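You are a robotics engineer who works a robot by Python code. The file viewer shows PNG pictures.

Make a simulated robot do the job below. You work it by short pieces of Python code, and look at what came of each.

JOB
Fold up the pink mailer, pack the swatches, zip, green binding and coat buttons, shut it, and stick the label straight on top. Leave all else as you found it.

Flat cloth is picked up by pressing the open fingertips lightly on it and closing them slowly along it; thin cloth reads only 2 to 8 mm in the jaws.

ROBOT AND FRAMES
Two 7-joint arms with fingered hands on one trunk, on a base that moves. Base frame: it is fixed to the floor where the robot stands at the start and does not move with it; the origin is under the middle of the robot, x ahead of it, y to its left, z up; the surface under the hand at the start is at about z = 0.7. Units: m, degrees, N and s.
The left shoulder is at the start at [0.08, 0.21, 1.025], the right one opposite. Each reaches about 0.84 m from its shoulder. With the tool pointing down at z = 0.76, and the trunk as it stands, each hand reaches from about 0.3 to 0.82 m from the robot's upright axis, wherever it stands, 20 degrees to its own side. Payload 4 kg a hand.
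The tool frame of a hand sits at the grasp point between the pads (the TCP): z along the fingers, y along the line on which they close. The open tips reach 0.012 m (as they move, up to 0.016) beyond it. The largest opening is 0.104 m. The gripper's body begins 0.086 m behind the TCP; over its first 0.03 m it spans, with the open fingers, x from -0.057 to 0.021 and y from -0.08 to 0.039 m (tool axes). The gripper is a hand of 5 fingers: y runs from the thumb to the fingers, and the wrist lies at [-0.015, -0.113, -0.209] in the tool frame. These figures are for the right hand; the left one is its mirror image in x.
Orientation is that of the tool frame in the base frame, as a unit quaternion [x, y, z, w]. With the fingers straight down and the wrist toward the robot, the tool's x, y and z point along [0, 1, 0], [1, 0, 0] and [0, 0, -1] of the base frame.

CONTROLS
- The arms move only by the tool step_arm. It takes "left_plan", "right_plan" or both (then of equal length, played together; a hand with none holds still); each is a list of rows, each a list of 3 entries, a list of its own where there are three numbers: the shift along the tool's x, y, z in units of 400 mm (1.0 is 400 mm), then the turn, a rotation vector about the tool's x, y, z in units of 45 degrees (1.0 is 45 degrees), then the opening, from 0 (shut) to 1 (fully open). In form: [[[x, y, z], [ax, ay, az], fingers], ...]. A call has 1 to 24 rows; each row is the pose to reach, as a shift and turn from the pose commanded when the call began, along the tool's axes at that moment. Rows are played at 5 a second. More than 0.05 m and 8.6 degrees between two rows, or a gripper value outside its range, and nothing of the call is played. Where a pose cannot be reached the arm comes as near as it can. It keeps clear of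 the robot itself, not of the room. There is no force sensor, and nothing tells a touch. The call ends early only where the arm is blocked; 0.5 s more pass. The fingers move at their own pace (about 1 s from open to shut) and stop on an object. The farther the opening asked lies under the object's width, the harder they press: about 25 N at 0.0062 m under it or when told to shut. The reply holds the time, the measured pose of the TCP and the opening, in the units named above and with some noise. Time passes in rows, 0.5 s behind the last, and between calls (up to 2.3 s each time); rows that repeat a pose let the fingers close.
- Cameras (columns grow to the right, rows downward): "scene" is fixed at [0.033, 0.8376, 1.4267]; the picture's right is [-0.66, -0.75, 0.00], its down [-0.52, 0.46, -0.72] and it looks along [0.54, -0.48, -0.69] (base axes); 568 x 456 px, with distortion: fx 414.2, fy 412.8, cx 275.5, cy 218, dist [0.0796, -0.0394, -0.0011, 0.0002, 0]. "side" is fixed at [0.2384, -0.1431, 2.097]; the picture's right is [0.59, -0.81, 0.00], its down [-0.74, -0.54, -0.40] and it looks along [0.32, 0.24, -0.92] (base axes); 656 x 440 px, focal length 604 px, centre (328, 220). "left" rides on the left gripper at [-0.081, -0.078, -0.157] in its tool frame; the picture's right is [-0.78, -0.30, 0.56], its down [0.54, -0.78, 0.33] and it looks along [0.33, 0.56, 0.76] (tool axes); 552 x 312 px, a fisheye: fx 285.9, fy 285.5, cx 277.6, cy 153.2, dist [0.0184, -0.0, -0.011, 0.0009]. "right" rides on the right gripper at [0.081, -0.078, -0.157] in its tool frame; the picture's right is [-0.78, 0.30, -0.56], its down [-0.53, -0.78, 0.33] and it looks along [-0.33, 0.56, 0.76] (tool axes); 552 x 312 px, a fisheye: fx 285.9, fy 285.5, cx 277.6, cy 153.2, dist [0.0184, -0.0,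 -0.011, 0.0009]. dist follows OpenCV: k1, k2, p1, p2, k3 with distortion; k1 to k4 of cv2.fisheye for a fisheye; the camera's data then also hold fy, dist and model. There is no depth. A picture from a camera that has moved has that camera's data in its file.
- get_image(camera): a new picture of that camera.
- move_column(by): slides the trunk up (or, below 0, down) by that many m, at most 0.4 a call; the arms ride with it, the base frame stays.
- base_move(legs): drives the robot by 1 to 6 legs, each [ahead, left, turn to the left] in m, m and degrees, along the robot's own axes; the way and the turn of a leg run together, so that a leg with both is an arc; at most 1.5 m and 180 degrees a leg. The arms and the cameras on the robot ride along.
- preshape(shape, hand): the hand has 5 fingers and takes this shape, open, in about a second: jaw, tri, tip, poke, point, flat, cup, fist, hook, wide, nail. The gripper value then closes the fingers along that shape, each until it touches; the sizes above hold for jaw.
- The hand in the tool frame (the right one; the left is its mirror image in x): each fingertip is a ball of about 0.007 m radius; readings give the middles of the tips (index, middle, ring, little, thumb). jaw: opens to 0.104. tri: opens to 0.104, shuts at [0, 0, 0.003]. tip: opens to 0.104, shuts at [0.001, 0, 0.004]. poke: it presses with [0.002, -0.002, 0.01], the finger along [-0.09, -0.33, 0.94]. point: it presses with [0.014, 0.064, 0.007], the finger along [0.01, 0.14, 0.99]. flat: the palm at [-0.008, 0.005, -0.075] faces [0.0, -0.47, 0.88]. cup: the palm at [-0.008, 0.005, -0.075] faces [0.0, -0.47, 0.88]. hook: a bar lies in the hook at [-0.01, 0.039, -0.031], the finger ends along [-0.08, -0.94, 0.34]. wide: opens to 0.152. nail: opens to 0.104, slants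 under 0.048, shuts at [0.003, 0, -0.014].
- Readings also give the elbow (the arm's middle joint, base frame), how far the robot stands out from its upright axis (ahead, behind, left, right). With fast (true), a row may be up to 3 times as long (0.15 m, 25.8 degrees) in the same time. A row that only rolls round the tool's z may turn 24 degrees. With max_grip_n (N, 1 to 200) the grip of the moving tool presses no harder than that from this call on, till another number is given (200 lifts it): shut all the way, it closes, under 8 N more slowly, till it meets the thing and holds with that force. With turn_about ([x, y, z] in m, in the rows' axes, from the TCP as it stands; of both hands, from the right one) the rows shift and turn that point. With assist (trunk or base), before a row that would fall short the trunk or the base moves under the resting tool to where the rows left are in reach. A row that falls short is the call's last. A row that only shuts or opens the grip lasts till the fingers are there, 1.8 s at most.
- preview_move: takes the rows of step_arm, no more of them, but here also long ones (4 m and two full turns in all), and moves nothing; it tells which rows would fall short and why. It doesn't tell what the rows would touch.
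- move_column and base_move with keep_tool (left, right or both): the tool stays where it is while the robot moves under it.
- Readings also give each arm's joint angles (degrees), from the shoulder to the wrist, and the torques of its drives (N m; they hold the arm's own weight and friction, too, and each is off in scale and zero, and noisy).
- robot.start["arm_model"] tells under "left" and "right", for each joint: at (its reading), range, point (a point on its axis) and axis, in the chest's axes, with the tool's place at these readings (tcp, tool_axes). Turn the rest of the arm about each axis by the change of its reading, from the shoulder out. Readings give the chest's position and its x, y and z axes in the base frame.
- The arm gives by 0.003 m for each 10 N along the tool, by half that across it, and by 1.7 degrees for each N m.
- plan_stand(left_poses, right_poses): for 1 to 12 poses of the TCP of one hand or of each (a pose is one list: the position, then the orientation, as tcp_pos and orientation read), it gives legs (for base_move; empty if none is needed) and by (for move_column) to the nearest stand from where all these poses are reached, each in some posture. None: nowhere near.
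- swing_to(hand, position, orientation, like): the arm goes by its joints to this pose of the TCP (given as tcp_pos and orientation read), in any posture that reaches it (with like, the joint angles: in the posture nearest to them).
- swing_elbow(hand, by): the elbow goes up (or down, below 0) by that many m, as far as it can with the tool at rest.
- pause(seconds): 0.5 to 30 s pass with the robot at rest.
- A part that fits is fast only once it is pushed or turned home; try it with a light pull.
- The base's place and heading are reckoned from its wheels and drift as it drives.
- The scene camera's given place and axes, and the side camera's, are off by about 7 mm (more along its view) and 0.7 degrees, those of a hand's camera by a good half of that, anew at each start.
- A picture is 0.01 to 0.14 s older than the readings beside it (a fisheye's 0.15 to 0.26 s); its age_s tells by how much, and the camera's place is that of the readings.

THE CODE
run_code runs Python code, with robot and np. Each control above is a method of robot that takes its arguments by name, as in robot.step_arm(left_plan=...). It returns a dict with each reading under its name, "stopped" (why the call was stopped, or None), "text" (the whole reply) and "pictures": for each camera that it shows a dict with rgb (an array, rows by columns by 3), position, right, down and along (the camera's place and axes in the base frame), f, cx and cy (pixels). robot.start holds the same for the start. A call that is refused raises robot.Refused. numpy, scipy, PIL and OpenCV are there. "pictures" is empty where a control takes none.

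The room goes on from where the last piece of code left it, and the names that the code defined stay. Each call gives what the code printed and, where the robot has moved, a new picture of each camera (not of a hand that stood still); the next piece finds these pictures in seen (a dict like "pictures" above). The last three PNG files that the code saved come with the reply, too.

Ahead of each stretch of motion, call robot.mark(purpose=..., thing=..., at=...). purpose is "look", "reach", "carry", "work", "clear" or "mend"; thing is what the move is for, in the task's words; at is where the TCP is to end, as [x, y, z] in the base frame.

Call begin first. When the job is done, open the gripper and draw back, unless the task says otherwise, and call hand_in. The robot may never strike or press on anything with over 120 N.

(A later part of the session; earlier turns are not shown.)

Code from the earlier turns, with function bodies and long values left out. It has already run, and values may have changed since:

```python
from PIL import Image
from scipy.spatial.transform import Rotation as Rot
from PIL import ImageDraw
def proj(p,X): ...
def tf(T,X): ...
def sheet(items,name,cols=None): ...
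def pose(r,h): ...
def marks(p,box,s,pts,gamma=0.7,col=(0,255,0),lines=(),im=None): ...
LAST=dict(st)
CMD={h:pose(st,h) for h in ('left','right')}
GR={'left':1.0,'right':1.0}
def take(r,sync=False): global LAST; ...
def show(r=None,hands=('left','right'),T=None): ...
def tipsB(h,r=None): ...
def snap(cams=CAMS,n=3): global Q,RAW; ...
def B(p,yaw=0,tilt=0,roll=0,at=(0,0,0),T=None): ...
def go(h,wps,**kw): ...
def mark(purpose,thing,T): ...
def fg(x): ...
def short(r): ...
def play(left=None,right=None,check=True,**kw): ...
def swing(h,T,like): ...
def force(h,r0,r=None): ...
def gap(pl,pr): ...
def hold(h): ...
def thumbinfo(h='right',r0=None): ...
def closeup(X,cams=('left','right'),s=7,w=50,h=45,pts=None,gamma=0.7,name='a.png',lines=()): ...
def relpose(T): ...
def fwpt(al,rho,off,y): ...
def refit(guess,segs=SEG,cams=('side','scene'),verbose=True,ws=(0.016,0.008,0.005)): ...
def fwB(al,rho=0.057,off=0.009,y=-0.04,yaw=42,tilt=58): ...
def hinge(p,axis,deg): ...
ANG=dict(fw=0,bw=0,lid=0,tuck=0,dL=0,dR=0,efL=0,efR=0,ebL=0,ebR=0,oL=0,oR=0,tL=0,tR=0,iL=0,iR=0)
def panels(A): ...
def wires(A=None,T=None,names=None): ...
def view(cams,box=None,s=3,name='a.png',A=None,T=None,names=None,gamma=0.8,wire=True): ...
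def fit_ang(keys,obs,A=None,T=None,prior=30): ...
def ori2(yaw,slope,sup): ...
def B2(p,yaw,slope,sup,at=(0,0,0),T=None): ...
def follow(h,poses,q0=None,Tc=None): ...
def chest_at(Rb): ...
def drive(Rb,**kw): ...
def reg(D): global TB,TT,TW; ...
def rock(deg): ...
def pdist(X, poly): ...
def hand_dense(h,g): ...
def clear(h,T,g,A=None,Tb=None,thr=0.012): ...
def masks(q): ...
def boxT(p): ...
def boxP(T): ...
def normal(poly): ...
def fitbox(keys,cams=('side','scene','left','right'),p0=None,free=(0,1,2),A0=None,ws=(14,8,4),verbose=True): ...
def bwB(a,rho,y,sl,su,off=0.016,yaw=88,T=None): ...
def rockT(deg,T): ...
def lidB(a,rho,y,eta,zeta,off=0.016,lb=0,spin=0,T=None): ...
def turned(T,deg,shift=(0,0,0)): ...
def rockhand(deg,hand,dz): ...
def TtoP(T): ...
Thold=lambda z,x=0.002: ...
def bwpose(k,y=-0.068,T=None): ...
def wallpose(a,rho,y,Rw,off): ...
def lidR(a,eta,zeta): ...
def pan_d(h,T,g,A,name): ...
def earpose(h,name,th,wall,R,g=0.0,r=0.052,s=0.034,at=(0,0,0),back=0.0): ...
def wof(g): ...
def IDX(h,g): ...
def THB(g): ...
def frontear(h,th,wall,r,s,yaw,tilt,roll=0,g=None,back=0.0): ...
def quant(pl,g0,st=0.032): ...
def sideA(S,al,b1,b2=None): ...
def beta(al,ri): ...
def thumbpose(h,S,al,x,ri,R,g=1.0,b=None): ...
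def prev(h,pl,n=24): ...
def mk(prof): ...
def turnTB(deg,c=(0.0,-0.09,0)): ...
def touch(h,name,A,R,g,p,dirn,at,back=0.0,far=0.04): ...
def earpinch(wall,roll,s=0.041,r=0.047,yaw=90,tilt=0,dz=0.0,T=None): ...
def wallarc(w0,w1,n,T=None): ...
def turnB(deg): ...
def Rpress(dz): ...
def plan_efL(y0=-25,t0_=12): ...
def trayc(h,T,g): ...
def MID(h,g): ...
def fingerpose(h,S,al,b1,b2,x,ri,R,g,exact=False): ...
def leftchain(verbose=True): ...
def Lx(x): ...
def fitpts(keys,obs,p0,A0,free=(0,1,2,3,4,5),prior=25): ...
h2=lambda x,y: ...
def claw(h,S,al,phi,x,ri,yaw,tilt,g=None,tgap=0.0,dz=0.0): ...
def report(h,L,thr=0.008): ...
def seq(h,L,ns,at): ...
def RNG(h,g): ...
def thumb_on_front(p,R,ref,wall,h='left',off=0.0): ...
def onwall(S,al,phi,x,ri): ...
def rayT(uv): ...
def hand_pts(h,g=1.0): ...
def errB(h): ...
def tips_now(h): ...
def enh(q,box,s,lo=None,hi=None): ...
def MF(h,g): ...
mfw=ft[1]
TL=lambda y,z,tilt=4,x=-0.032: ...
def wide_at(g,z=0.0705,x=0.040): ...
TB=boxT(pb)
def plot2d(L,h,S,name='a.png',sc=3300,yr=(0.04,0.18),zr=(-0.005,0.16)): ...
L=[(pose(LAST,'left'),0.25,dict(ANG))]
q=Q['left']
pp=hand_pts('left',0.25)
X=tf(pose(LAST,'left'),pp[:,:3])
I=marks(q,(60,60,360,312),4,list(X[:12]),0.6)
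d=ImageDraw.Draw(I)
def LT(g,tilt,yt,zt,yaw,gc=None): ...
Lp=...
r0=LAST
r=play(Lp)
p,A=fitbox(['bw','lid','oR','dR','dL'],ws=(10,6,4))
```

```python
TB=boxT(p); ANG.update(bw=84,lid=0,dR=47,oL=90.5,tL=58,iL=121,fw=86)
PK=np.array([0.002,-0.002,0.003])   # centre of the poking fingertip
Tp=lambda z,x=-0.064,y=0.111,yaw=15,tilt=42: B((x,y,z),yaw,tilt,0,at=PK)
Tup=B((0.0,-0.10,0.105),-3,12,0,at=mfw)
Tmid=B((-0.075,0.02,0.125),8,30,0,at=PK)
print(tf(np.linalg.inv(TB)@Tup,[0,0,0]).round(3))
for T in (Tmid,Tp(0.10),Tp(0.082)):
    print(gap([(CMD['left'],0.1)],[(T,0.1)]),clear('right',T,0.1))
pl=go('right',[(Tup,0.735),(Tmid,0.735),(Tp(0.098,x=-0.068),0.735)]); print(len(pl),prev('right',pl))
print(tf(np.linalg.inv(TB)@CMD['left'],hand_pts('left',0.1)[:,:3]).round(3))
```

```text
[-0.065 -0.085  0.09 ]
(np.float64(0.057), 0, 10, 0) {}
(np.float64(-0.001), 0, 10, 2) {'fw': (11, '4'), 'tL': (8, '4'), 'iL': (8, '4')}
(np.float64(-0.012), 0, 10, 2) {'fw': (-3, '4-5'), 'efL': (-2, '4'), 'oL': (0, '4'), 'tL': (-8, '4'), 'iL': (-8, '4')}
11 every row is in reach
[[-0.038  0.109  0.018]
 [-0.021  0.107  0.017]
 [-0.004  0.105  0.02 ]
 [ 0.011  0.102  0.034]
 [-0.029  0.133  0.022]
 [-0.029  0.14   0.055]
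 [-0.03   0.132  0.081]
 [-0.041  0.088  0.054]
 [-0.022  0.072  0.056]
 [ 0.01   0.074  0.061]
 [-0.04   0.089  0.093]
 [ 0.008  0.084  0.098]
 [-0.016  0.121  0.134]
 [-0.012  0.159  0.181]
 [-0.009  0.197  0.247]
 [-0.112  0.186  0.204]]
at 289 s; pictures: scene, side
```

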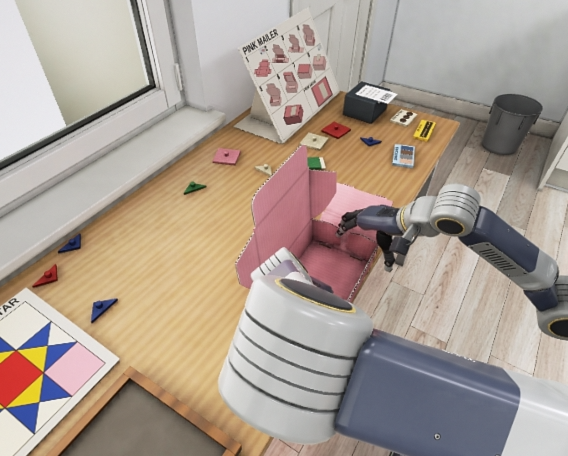

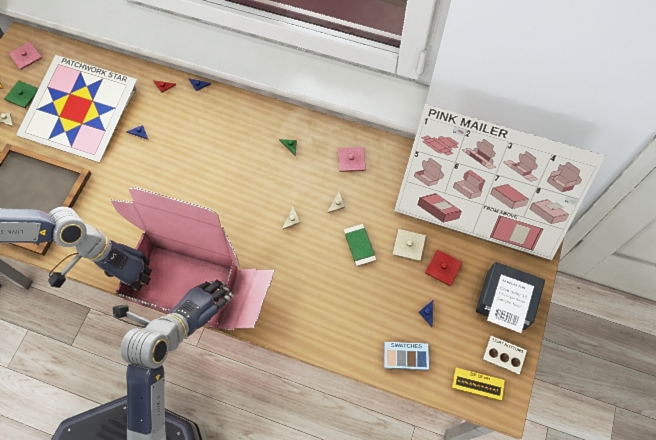

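```python
Tmid=B((-0.085,0.045,0.115),10,33,0,at=PK)
pl=go('right',[(Tup,0.735),(Tmid,0.735)],v=0.16); print(len(pl),gap([(CMD['left'],0.1)],[(T,1.0) for T,g in pl]))
mark('reach','pink mailer',Tp(0.083))
r=play(right=pl)
r=take(robot.preshape(shape='poke',hand='right')); show(); print(r['right_fingertips'],r['right_shape'])
snap(); sheet([enh(Q['left'],(0,0,552,312),2),enh(Q['right'],(0,0,400,312),2)],'a.png')
```

```text
8 (np.float64(0.03), 7, 12, 0)
t 292.6 stopped None []
  left tcp [-0.0308  0.1187  0.0241] err mm [-0.1 -0.8  1.7] deg 0.2 w 0.0125 q [  20  102 -134   81  -31   33  112] tau [ 0.4 12.6  2.7 -0.9 -0.2 -0.1  0. ]
  right tcp [-0.0844  0.0426  0.1187] err mm [ 0.2 -0.4  0.1] deg 0.4 w 0.0 q [ -5 -10 -31 126 -26 -49  19] tau [-0.2  2.4  0.1  5.8 -0.4  1.   0. ]
[[0.0023, 0.0029, 0.0045], [-0.009, -0.004, -0.0419], [-0.0252, -0.0074, -0.0508], [-0.0387, -0.0078, -0.0555], [0.0115, 0.0012, -0.0388]] poke
at 293 s; pictures: scene, right, left, side, a.png
```

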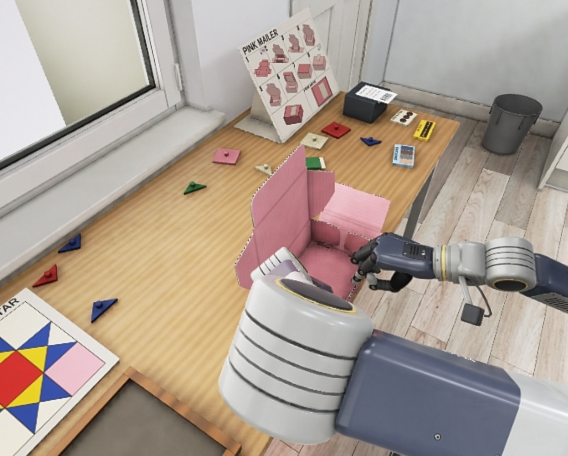

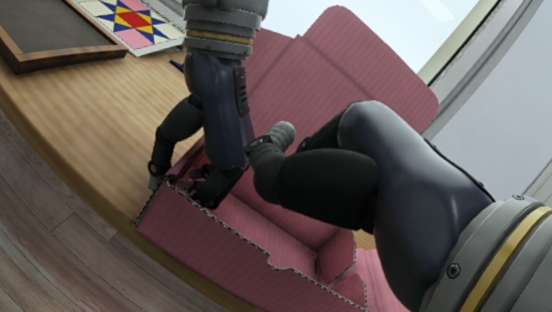

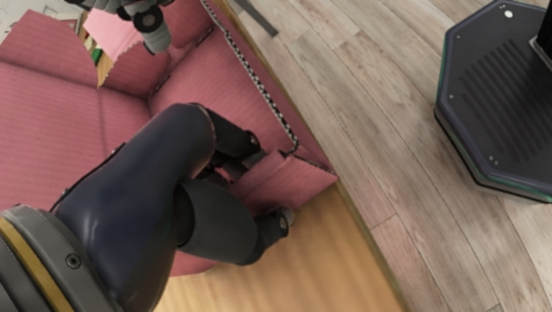

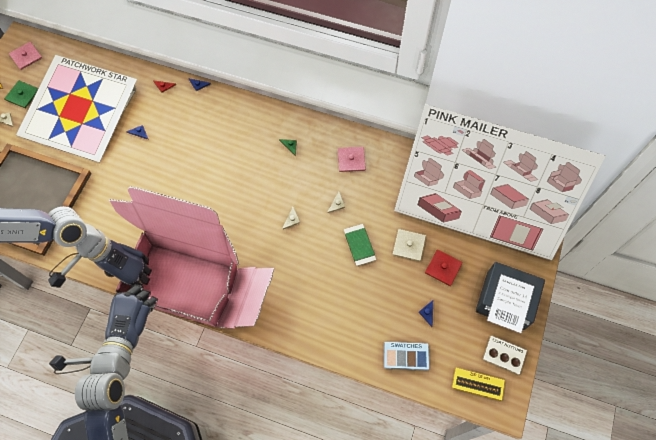

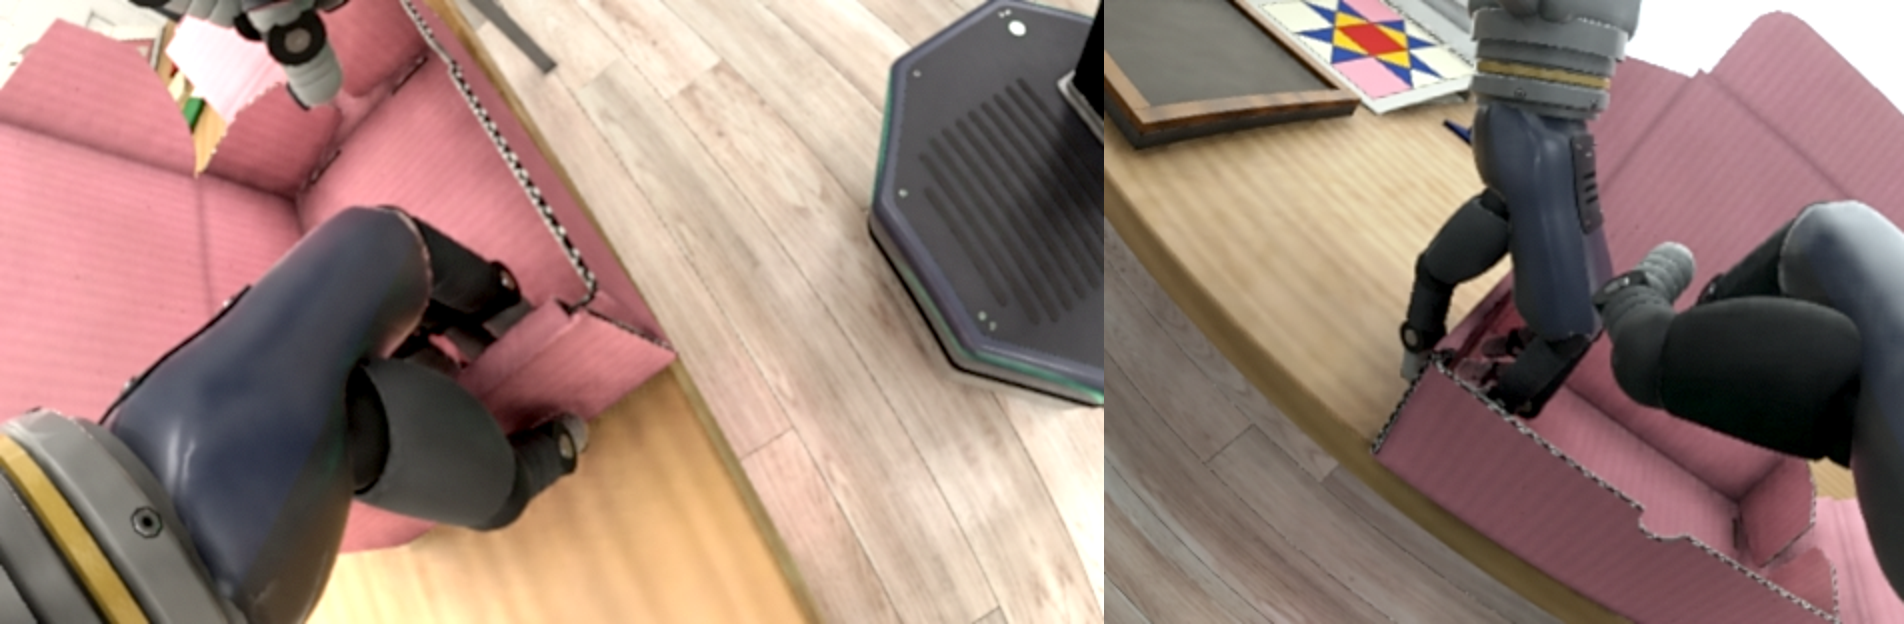

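```python
snap(n=6)
p,A=fitbox(['bw','lid','oR','dR','dL'],ws=(10,6,4))
print(LAST['left_fingertips'])
sheet([enh(Q['right'],(125,150,215,240),10),marks(Q['right'],(125,150,215,240),10,[],0.5,lines=wires(A,boxT(p),['iL','oL','tL','fw']))],'a.png')
sheet([enh(Q['left'],(240,120,345,200),9),marks(Q['left'],(240,120,345,200),9,[],0.6,lines=wires(A,boxT(p),['iL','oL','tL','floor','fw']))],'c.png')
```

```text
pose [-0.1083 -0.0572  3.2411  0.      0.      0.    ] {'bw': (83.3, 10), 'lid': (0.9, 13), 'oR': (45.1, 18), 'dR': (46.8, 31), 'dL': (-1.8, 49)} n {'side': 178, 'scene': 96, 'left': 79, 'right': 72} med 0.43
[[-0.0067, 0.0138, 0.0026], [0.0096, 0.0119, 0.0029], [0.0275, 0.0109, -0.0012], [0.0414, 0.0116, -0.0117], [0.0002, -0.0055, 0.001]]
at 293 s; pictures: a.png, c.png
```

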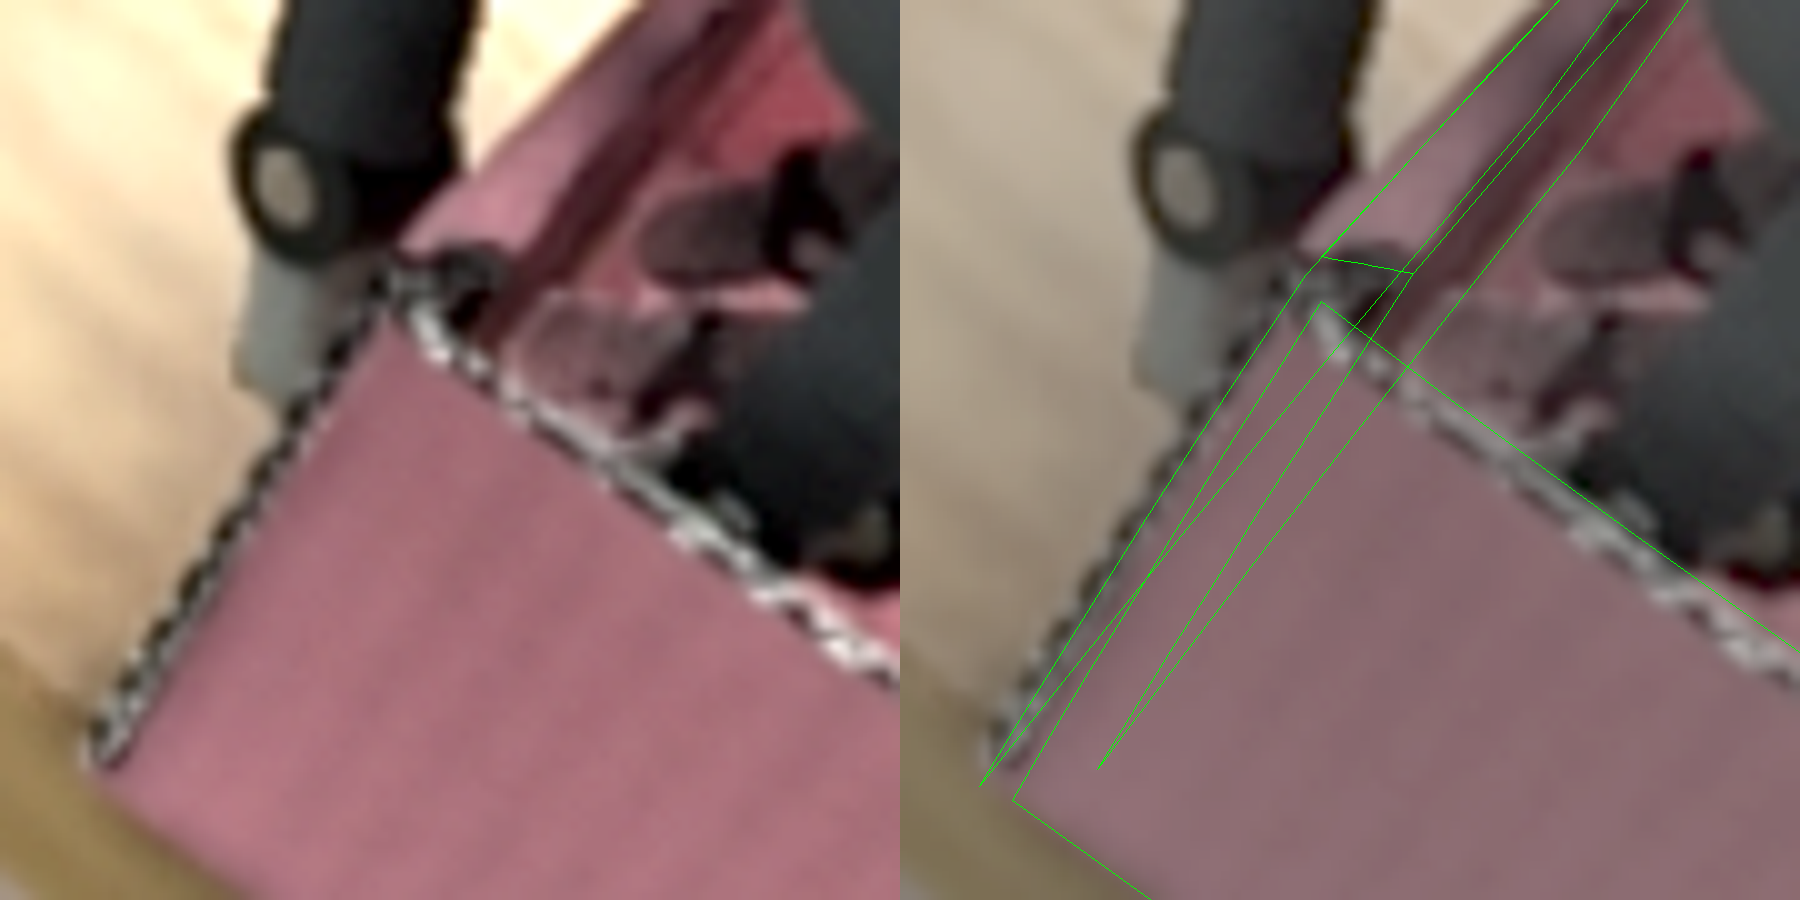

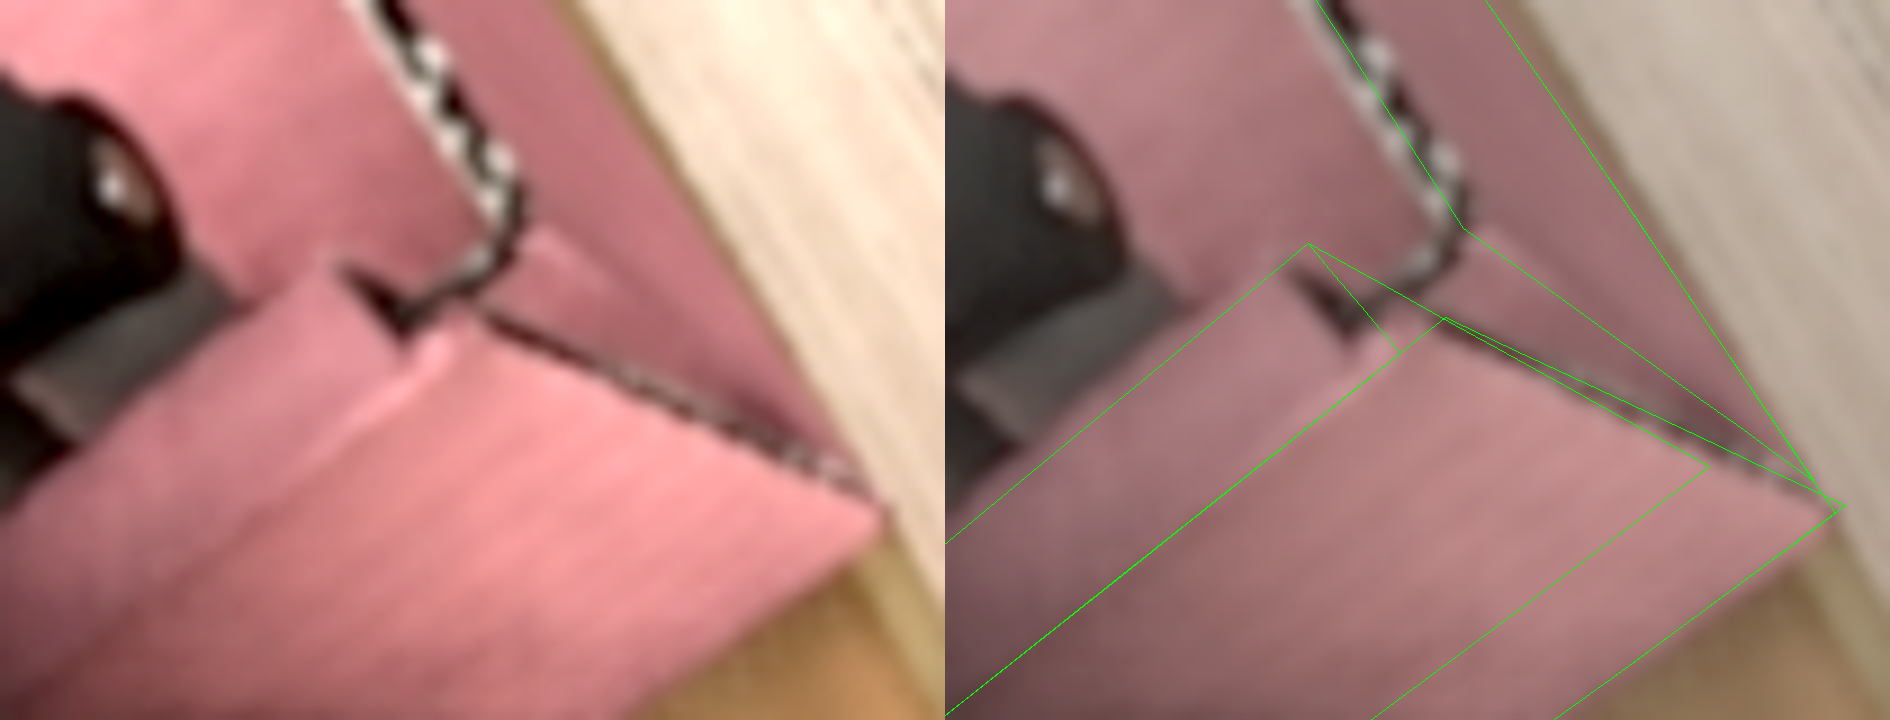

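```python
TB=boxT(p); PK=np.array([0.0024,0.0015,0.004]); GR['right']=0.0
Tp=lambda z,x=-0.0625,y=0.1105,yaw=10,tilt=45: B((x,y,z),yaw,tilt,0,at=PK)
pl=go('right',[(Tp(0.104,x=-0.076,y=0.098,tilt=43),0),(Tp(0.092,x=-0.0635),0),(Tp(0.086),0)],v=0.09,at=PK)
print(len(pl),prev('right',pl))
mark('reach','pink mailer',pl[-1][0])
r=play(right=pl); r0=r; show(); print(tipsB('right')[0].round(4))
snap(); sheet([enh(Q['left'],(200,80,360,220),6),enh(Q['right'],(150,80,330,230),5)],'a.png')
```

```text
6 every row is in reach
t 294.3 stopped None ["right joints allow a turn about the tool's z of: [230.0, -10.0]"]
  left tcp [-0.0315  0.1177  0.024 ] err mm [-0.2 -0.5  1.6] deg 0.2 w 0.0119 q [  20  102 -134   81  -31   33  112] tau [ 0.4 12.5  2.9 -1.1 -0.2 -0.2 -0. ]
  right tcp [-0.0664  0.1071  0.088 ] err mm [-0.5 -0.4  0.2] deg 0.3 w 0.0 q [ -4 -10 -41 109 -63 -32  55] tau [-0.   3.  -0.3  5.9 -0.5  0.6  0. ]
[-0.064   0.1091  0.0866]
at 294 s; pictures: scene, right, side, a.png
```

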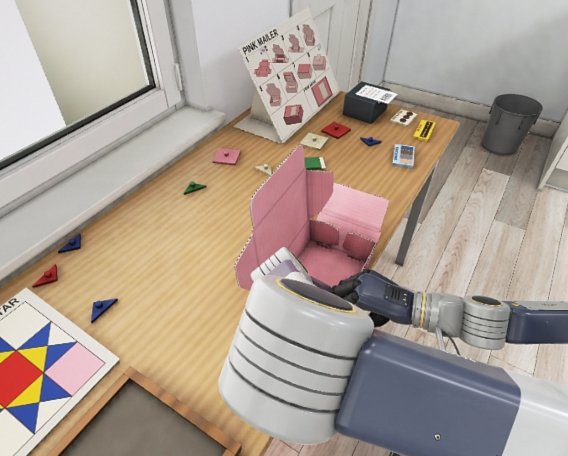

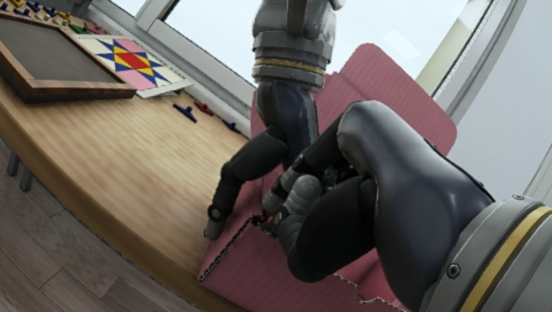

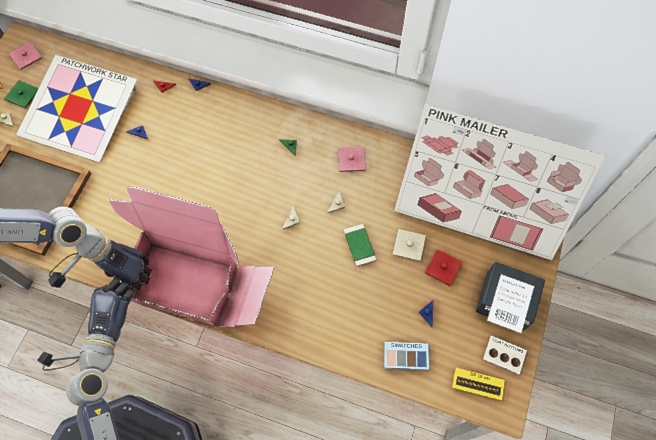

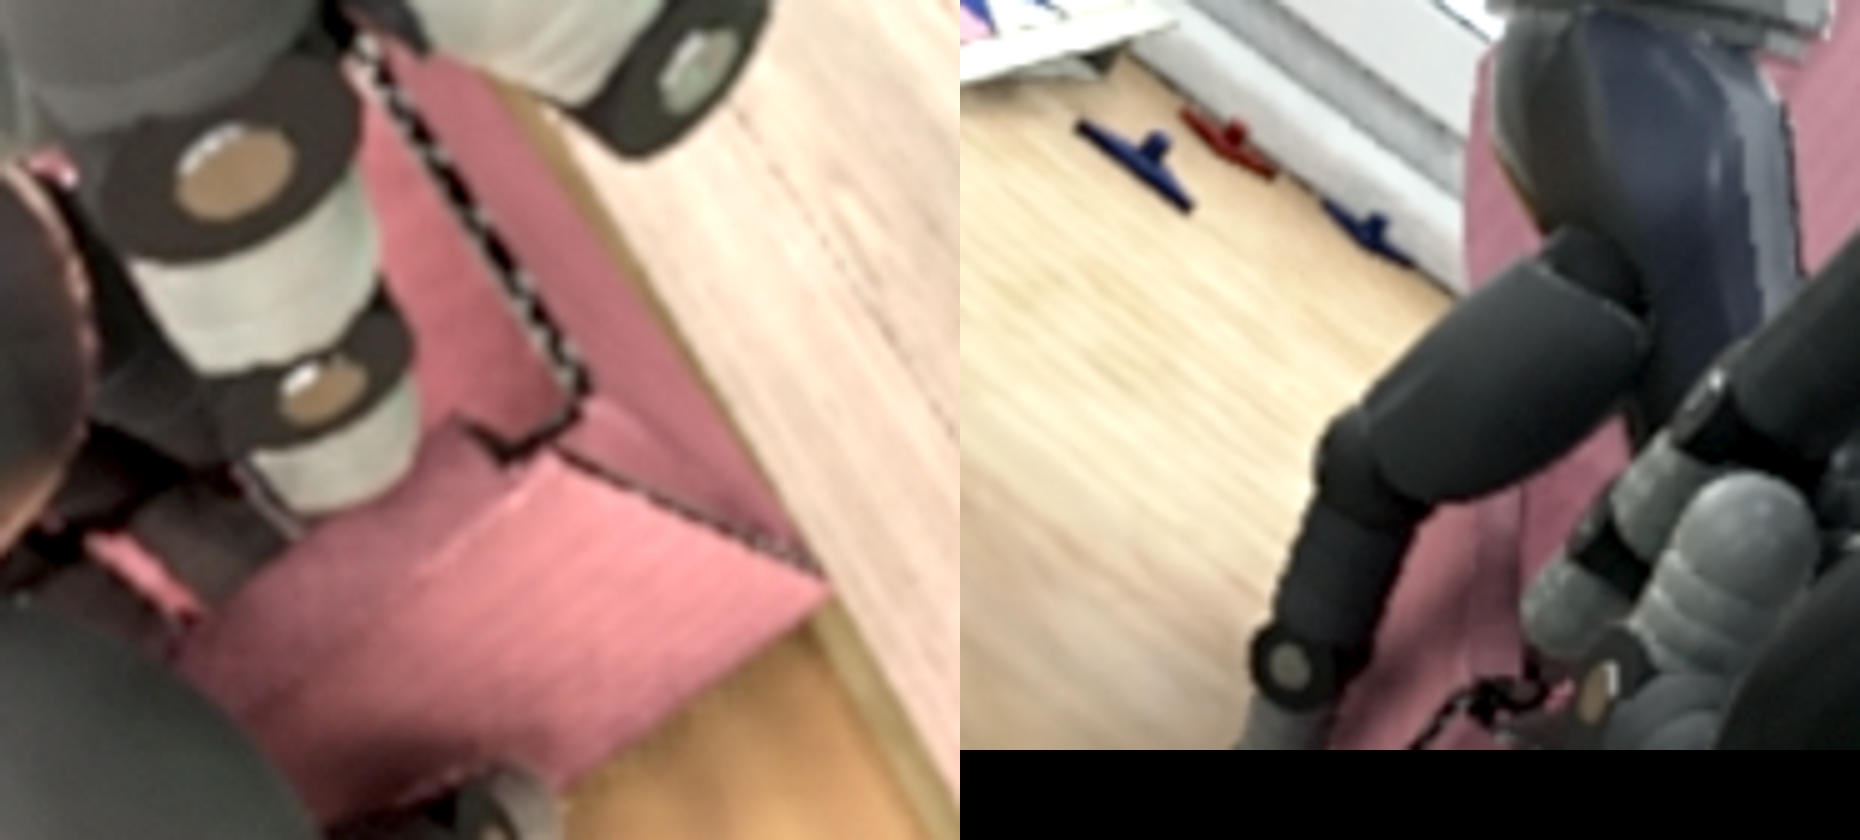

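```python
pl=[(Tp(z,x=-0.062,y=0.112),0) for z in (0.083,0.080,0.077,0.074,0.0725)]
mark('work','pink mailer',pl[-1][0])
r=play(right=pl); show(); print(tipsB('right')[0].round(4),r['right_fingertips'][0],force('right',r0),force('left',r0),r['left_fingertips'])
snap(); sheet([enh(Q['left'],(200,80,360,220),6),enh(Q['right'],(150,120,330,270),5)],'a.png')
```

```text
t 295.7 stopped None ["right joints allow a turn about the tool's z of: [230.0, -10.0]"]
  left tcp [-0.0315  0.1177  0.024 ] err mm [-0.3 -0.6  1.6] deg 0.2 w 0.0117 q [  20  102 -134   81  -31   33  112] tau [ 0.3 12.5  3.  -0.8 -0.1  0.1  0. ]
  right tcp [-0.0678  0.1093  0.0811] err mm [-2.3  0.4  6.8] deg 0.8 w 0.0 q [ -4 -11 -41 107 -66 -30  59] tau [ 0.4 -0.9  1.   0.9  0.2 -0.7 -0.2]
[-0.0628  0.1122  0.0804] [0.0019, 0.0033, 0.0043] [  0.5  -0.8 -10. ] [-0.9  0.3  0.9] [[-0.0047, 0.0127, 0.0029], [0.0111, 0.0119, 0.0037], [0.0265, 0.0103, -0.0005], [0.0414, 0.0116, -0.0117], [0.0002, -0.0055, 0.001]]
at 296 s; pictures: scene, right, side, a.png
```

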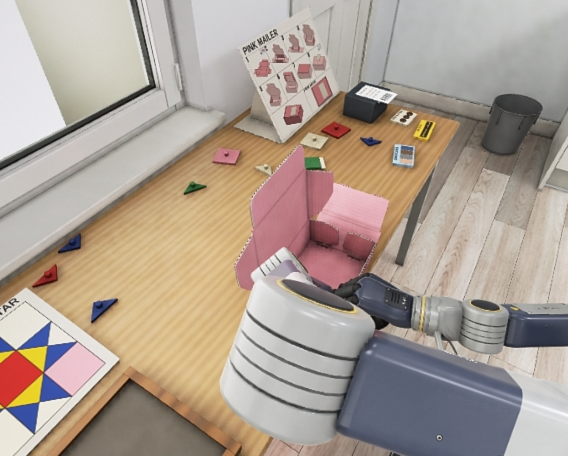

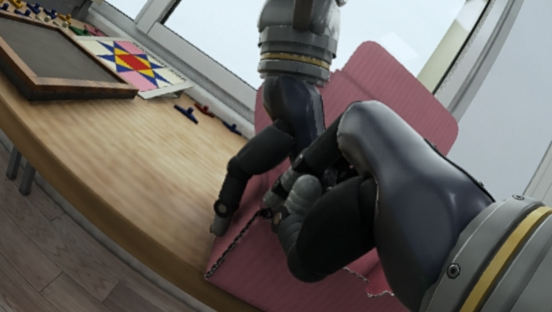

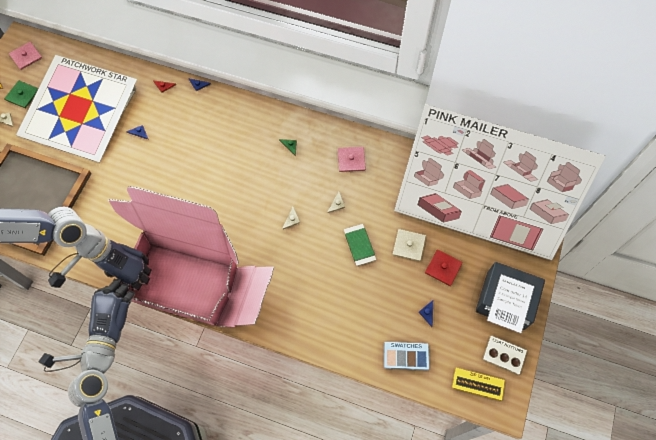

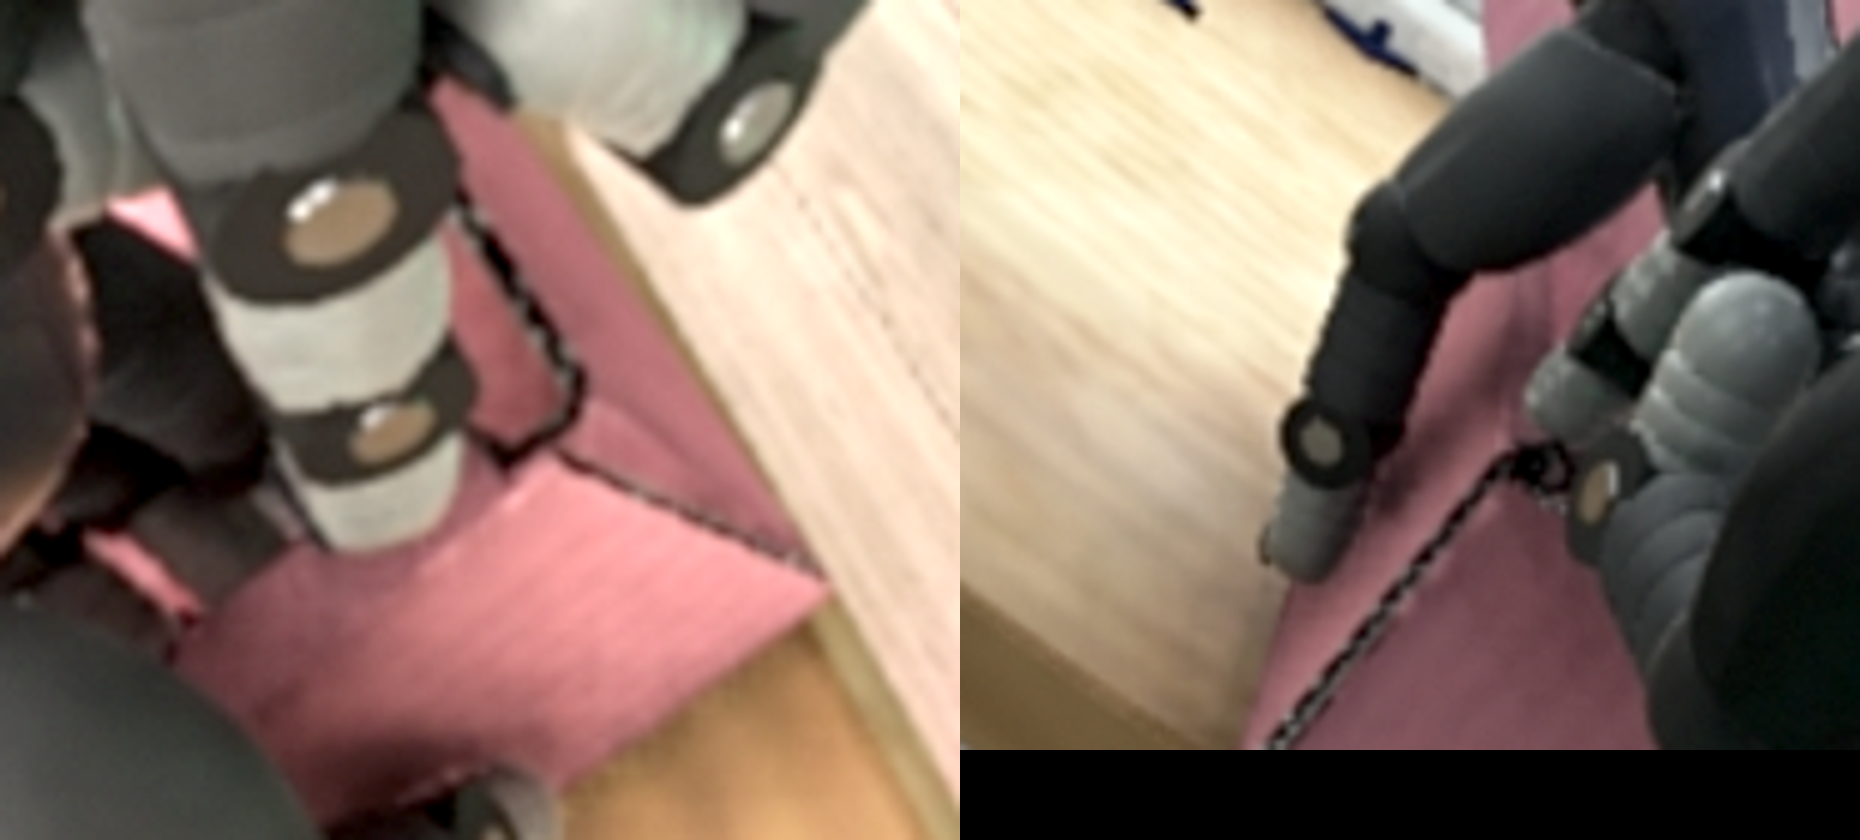

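```python
Tl0=CMD['left'].copy(); Tb0=np.linalg.inv(TB)@Tl0; Pth=tf(Tb0,[0,-0.0055,0.001])
def ltilt(d,dz):
    M=np.eye(4); M[:3,:3]=Rot.from_euler('x',d,degrees=True).as_matrix(); M[:3,3]=Pth-M[:3,:3]@Pth+[0,0,dz]; return TB@M@Tb0
print(tf(np.linalg.inv(TB)@ltilt(5,0),[0,0.012,0.003])-tf(Tb0,[0,0.012,0.003]), tf(np.linalg.inv(TB)@ltilt(5,0),[0,-0.02,-0.11])-tf(Tb0,[0,-0.02,-0.11]))
```

```text
[ 0.      0.0005 -0.0015] [ 0.     -0.0097 -0.0007]
at 296 s; pictures: none, as the robot has not moved
```

```python
zs=(0.070,0.0675,0.065,0.0625,0.061,0.061)
pl=[(Tp(z,x=-0.0615+(0.0725-z)*0.25,y=0.112),0) for z in zs]
Lp=[(ltilt(4*min(1,(i+1)/5),-0.001*min(1,(i+1)/5)),0.0) for i in range(6)]
r=play(Lp,pl); show(); print(tipsB('right')[0].round(4),r['right_fingertips'][0],force('right',r0),force('left',r0),r['left_fingertips'])
snap(); sheet([enh(Q['left'],(200,80,360,220),6),enh(Q['right'],(150,120,330,270),5)],'a.png')
```

```text
t 297.2 stopped None ["left joints allow a turn about the tool's z of: [320.0, -20.0]", "right joints allow a turn about the tool's z of: [240.0, -10.0]"]
  left tcp [-0.0317  0.1172  0.0241] err mm [-0.4 -1.1  3.1] deg 0.5 w 0.0111 q [  19  101 -132   80  -40   36  121] tau [ 0.7 12.5  2.2  0.1 -0.2  0.5  0.1]
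  right tcp [-0.0666  0.1122  0.0782] err mm [-4.6  3.3 15.4] deg 1.8 w 0.0 q [ -4 -11 -41 106 -69 -29  62] tau [ 2.4 -5.1  3.7 -6.3  1.  -3.3 -0.6]
[-0.0617  0.1151  0.0776] [0.0019, 0.0033, 0.0043] [  3.8  -4.6 -24.9] [-2.1  2.3  1.1] [[-0.0047, 0.0127, 0.0029], [0.0113, 0.0112, 0.0026], [0.0265, 0.0103, -0.0005], [0.0414, 0.0116, -0.0117], [0.0012, -0.0073, 0.0014]]
at 297 s; pictures: scene, right, left, side, a.png
```

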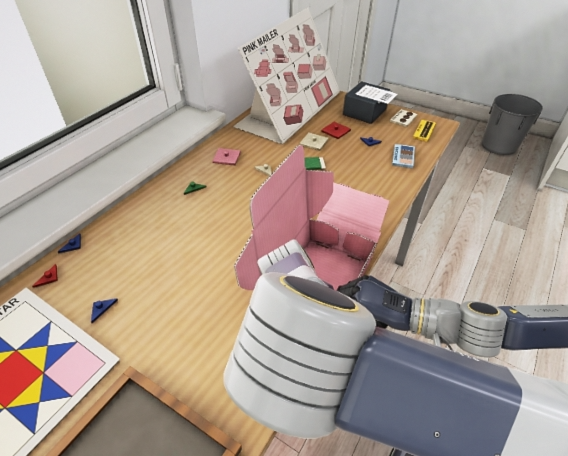

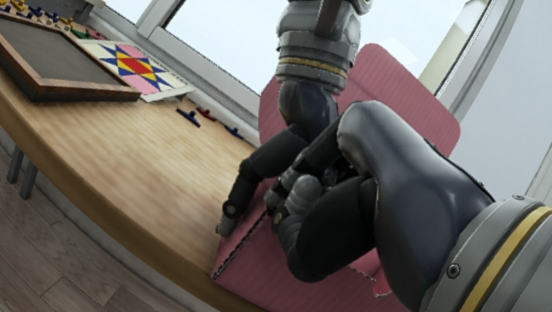

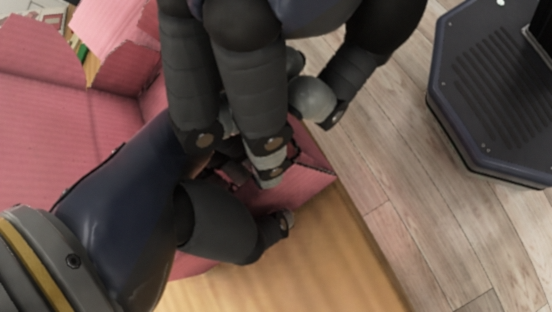

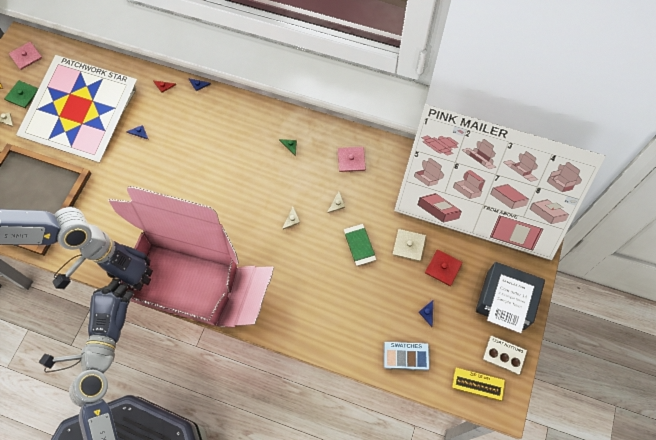

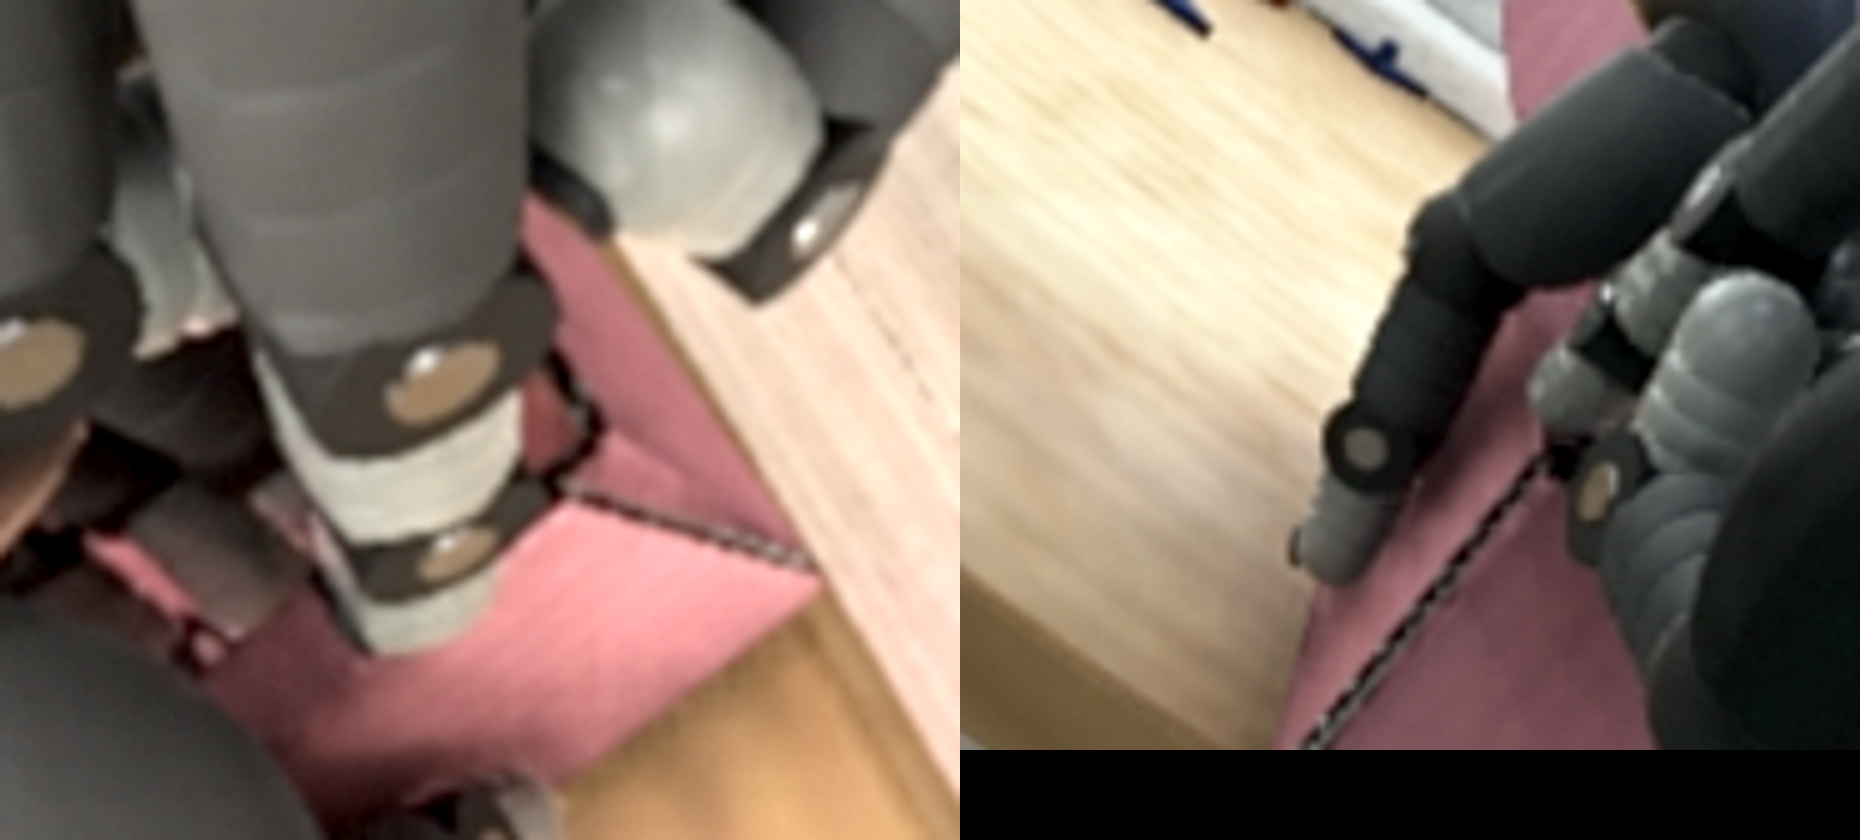

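```python
snap(n=6)
p,A=fitbox(['bw','lid','oR','dR','dL'],cams=('side','scene','left'),ws=(8,4))
out=[]
for t_ in (None,58,88):
    A3=dict(A); A3.update(oL=90.5,tL=t_ or 0,iL=179.5-(t_ or 0))
    out.append(marks(Q['left'],(215,140,320,215),6,[],0.55,lines=wires(A3,boxT(p),['oL','tL','fw']) if t_ else []))
sheet(out,'a.png')
sheet([enh(Q['right'],(230,160,300,240),10),enh(Q['side'],(105,225,185,315),9)],'b.png')
```

```text
pose [-0.1069 -0.056   3.7343  0.      0.      0.    ] {'bw': (83.1, 8), 'lid': (1.4, 13), 'oR': (45.0, 24), 'dR': (46.3, 25), 'dL': (-1.4, 48)} n {'side': 180, 'scene': 115, 'left': 49} med 0.46
at 297 s; pictures: a.png, b.png
```

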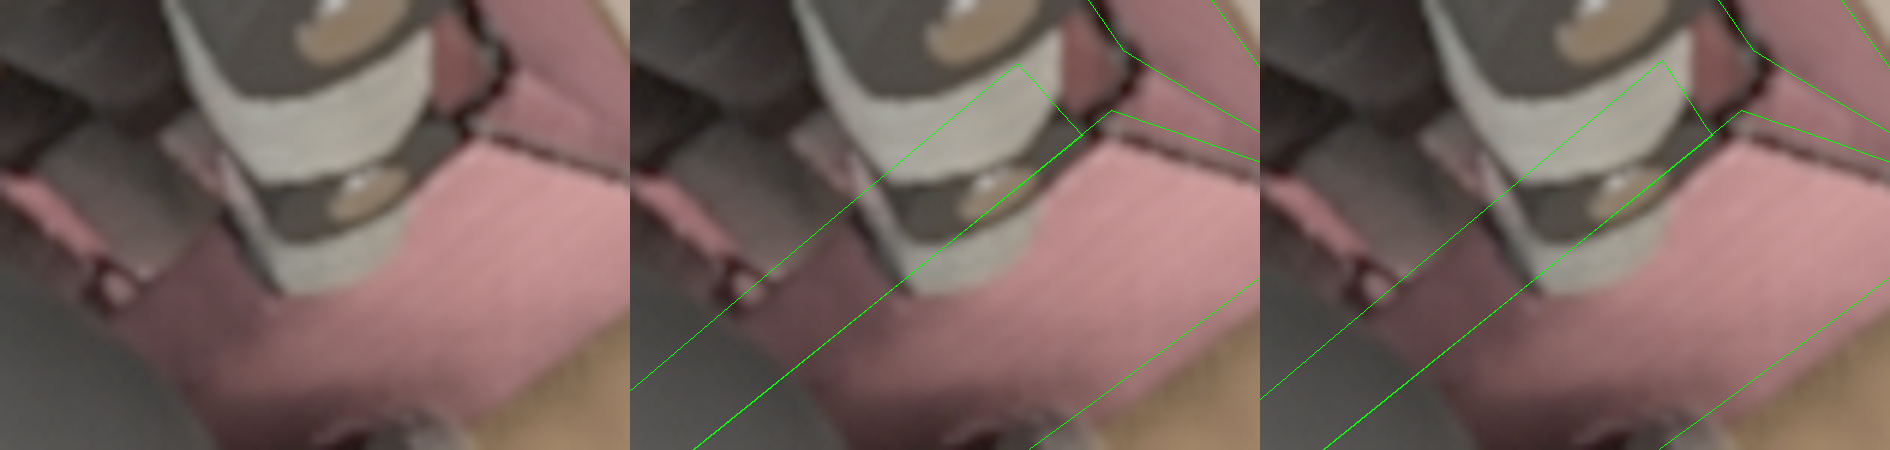

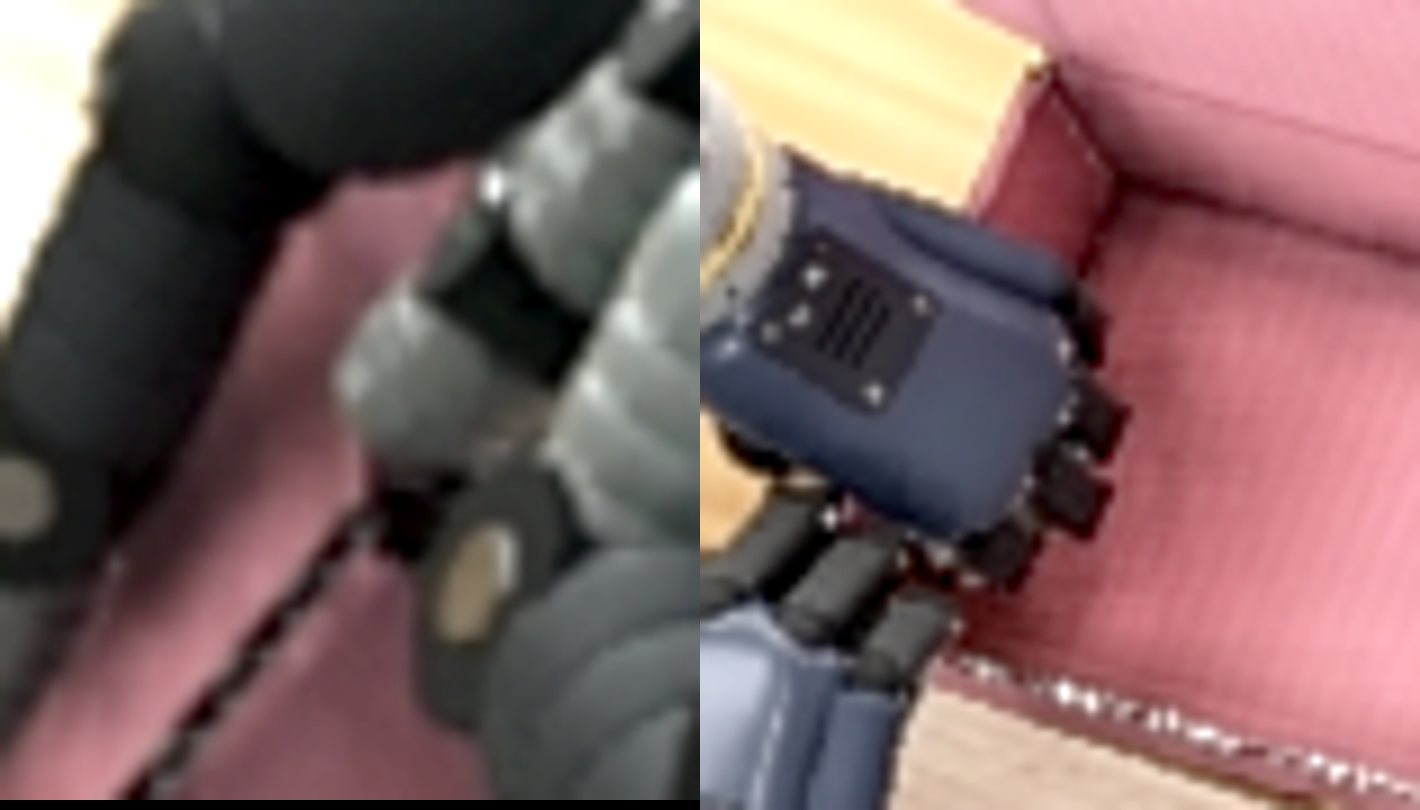

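```python
pl=[(Tp(z,x=-0.0585,y=y),0) for y,z in ((0.110,0.0625),(0.108,0.063),(0.106,0.0625),(0.1045,0.0615),(0.1035,0.0605),(0.1035,0.0605))]
r=play(right=pl); show(); print(tipsB('right')[0].round(4),r['right_fingertips'][0],force('right',r0),force('left',r0),r['left_fingertips'])
snap(); sheet([enh(Q['left'],(200,80,360,220),6),enh(Q['right'],(200,140,320,260),7)],'a.png')
p,A=fitbox(['bw','lid','oR','dR','dL'],cams=('side','scene','left'),ws=(8,4))
```

```text
t 298.9 stopped None ["right joints allow a turn about the tool's z of: [300.0, 0.0]"]
  left tcp [-0.0313  0.1171  0.024 ] err mm [-0.  -1.1  3. ] deg 0.4 w 0.0109 q [  19  101 -132   80  -40   36  121] tau [ 1.  12.4  1.8 -0.1 -0.3  0.9  0. ]
  right tcp [-0.068   0.1099  0.0794] err mm [-6.1  9.4 17.1] deg 2.3 w 0.0 q [ -3 -12 -40 107 -67 -27  60] tau [ 6.7 -5.6  8.5 -5.4 -0.2 -5.7 -1. ]
[-0.0629  0.1144  0.0803] [0.0034, 0.0047, 0.0037] [  0.7 -17.  -24.1] [-2.7  3.7  1.4] [[-0.0072, 0.0129, 0.0028], [0.0113, 0.0112, 0.0026], [0.0274, 0.0104, -0.0014], [0.0414, 0.0116, -0.0117], [0.0007, -0.0075, 0.0008]]
pose [-0.1056 -0.0566  4.454   0.      0.      0.    ] {'bw': (83.2, 8), 'lid': (1.2, 12), 'oR': (45.2, 24), 'dR': (46.2, 24), 'dL': (-1.5, 48)} n {'side': 180, 'scene': 116, 'left': 48} med 0.43
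at 299 s; pictures: scene, side, a.png
```

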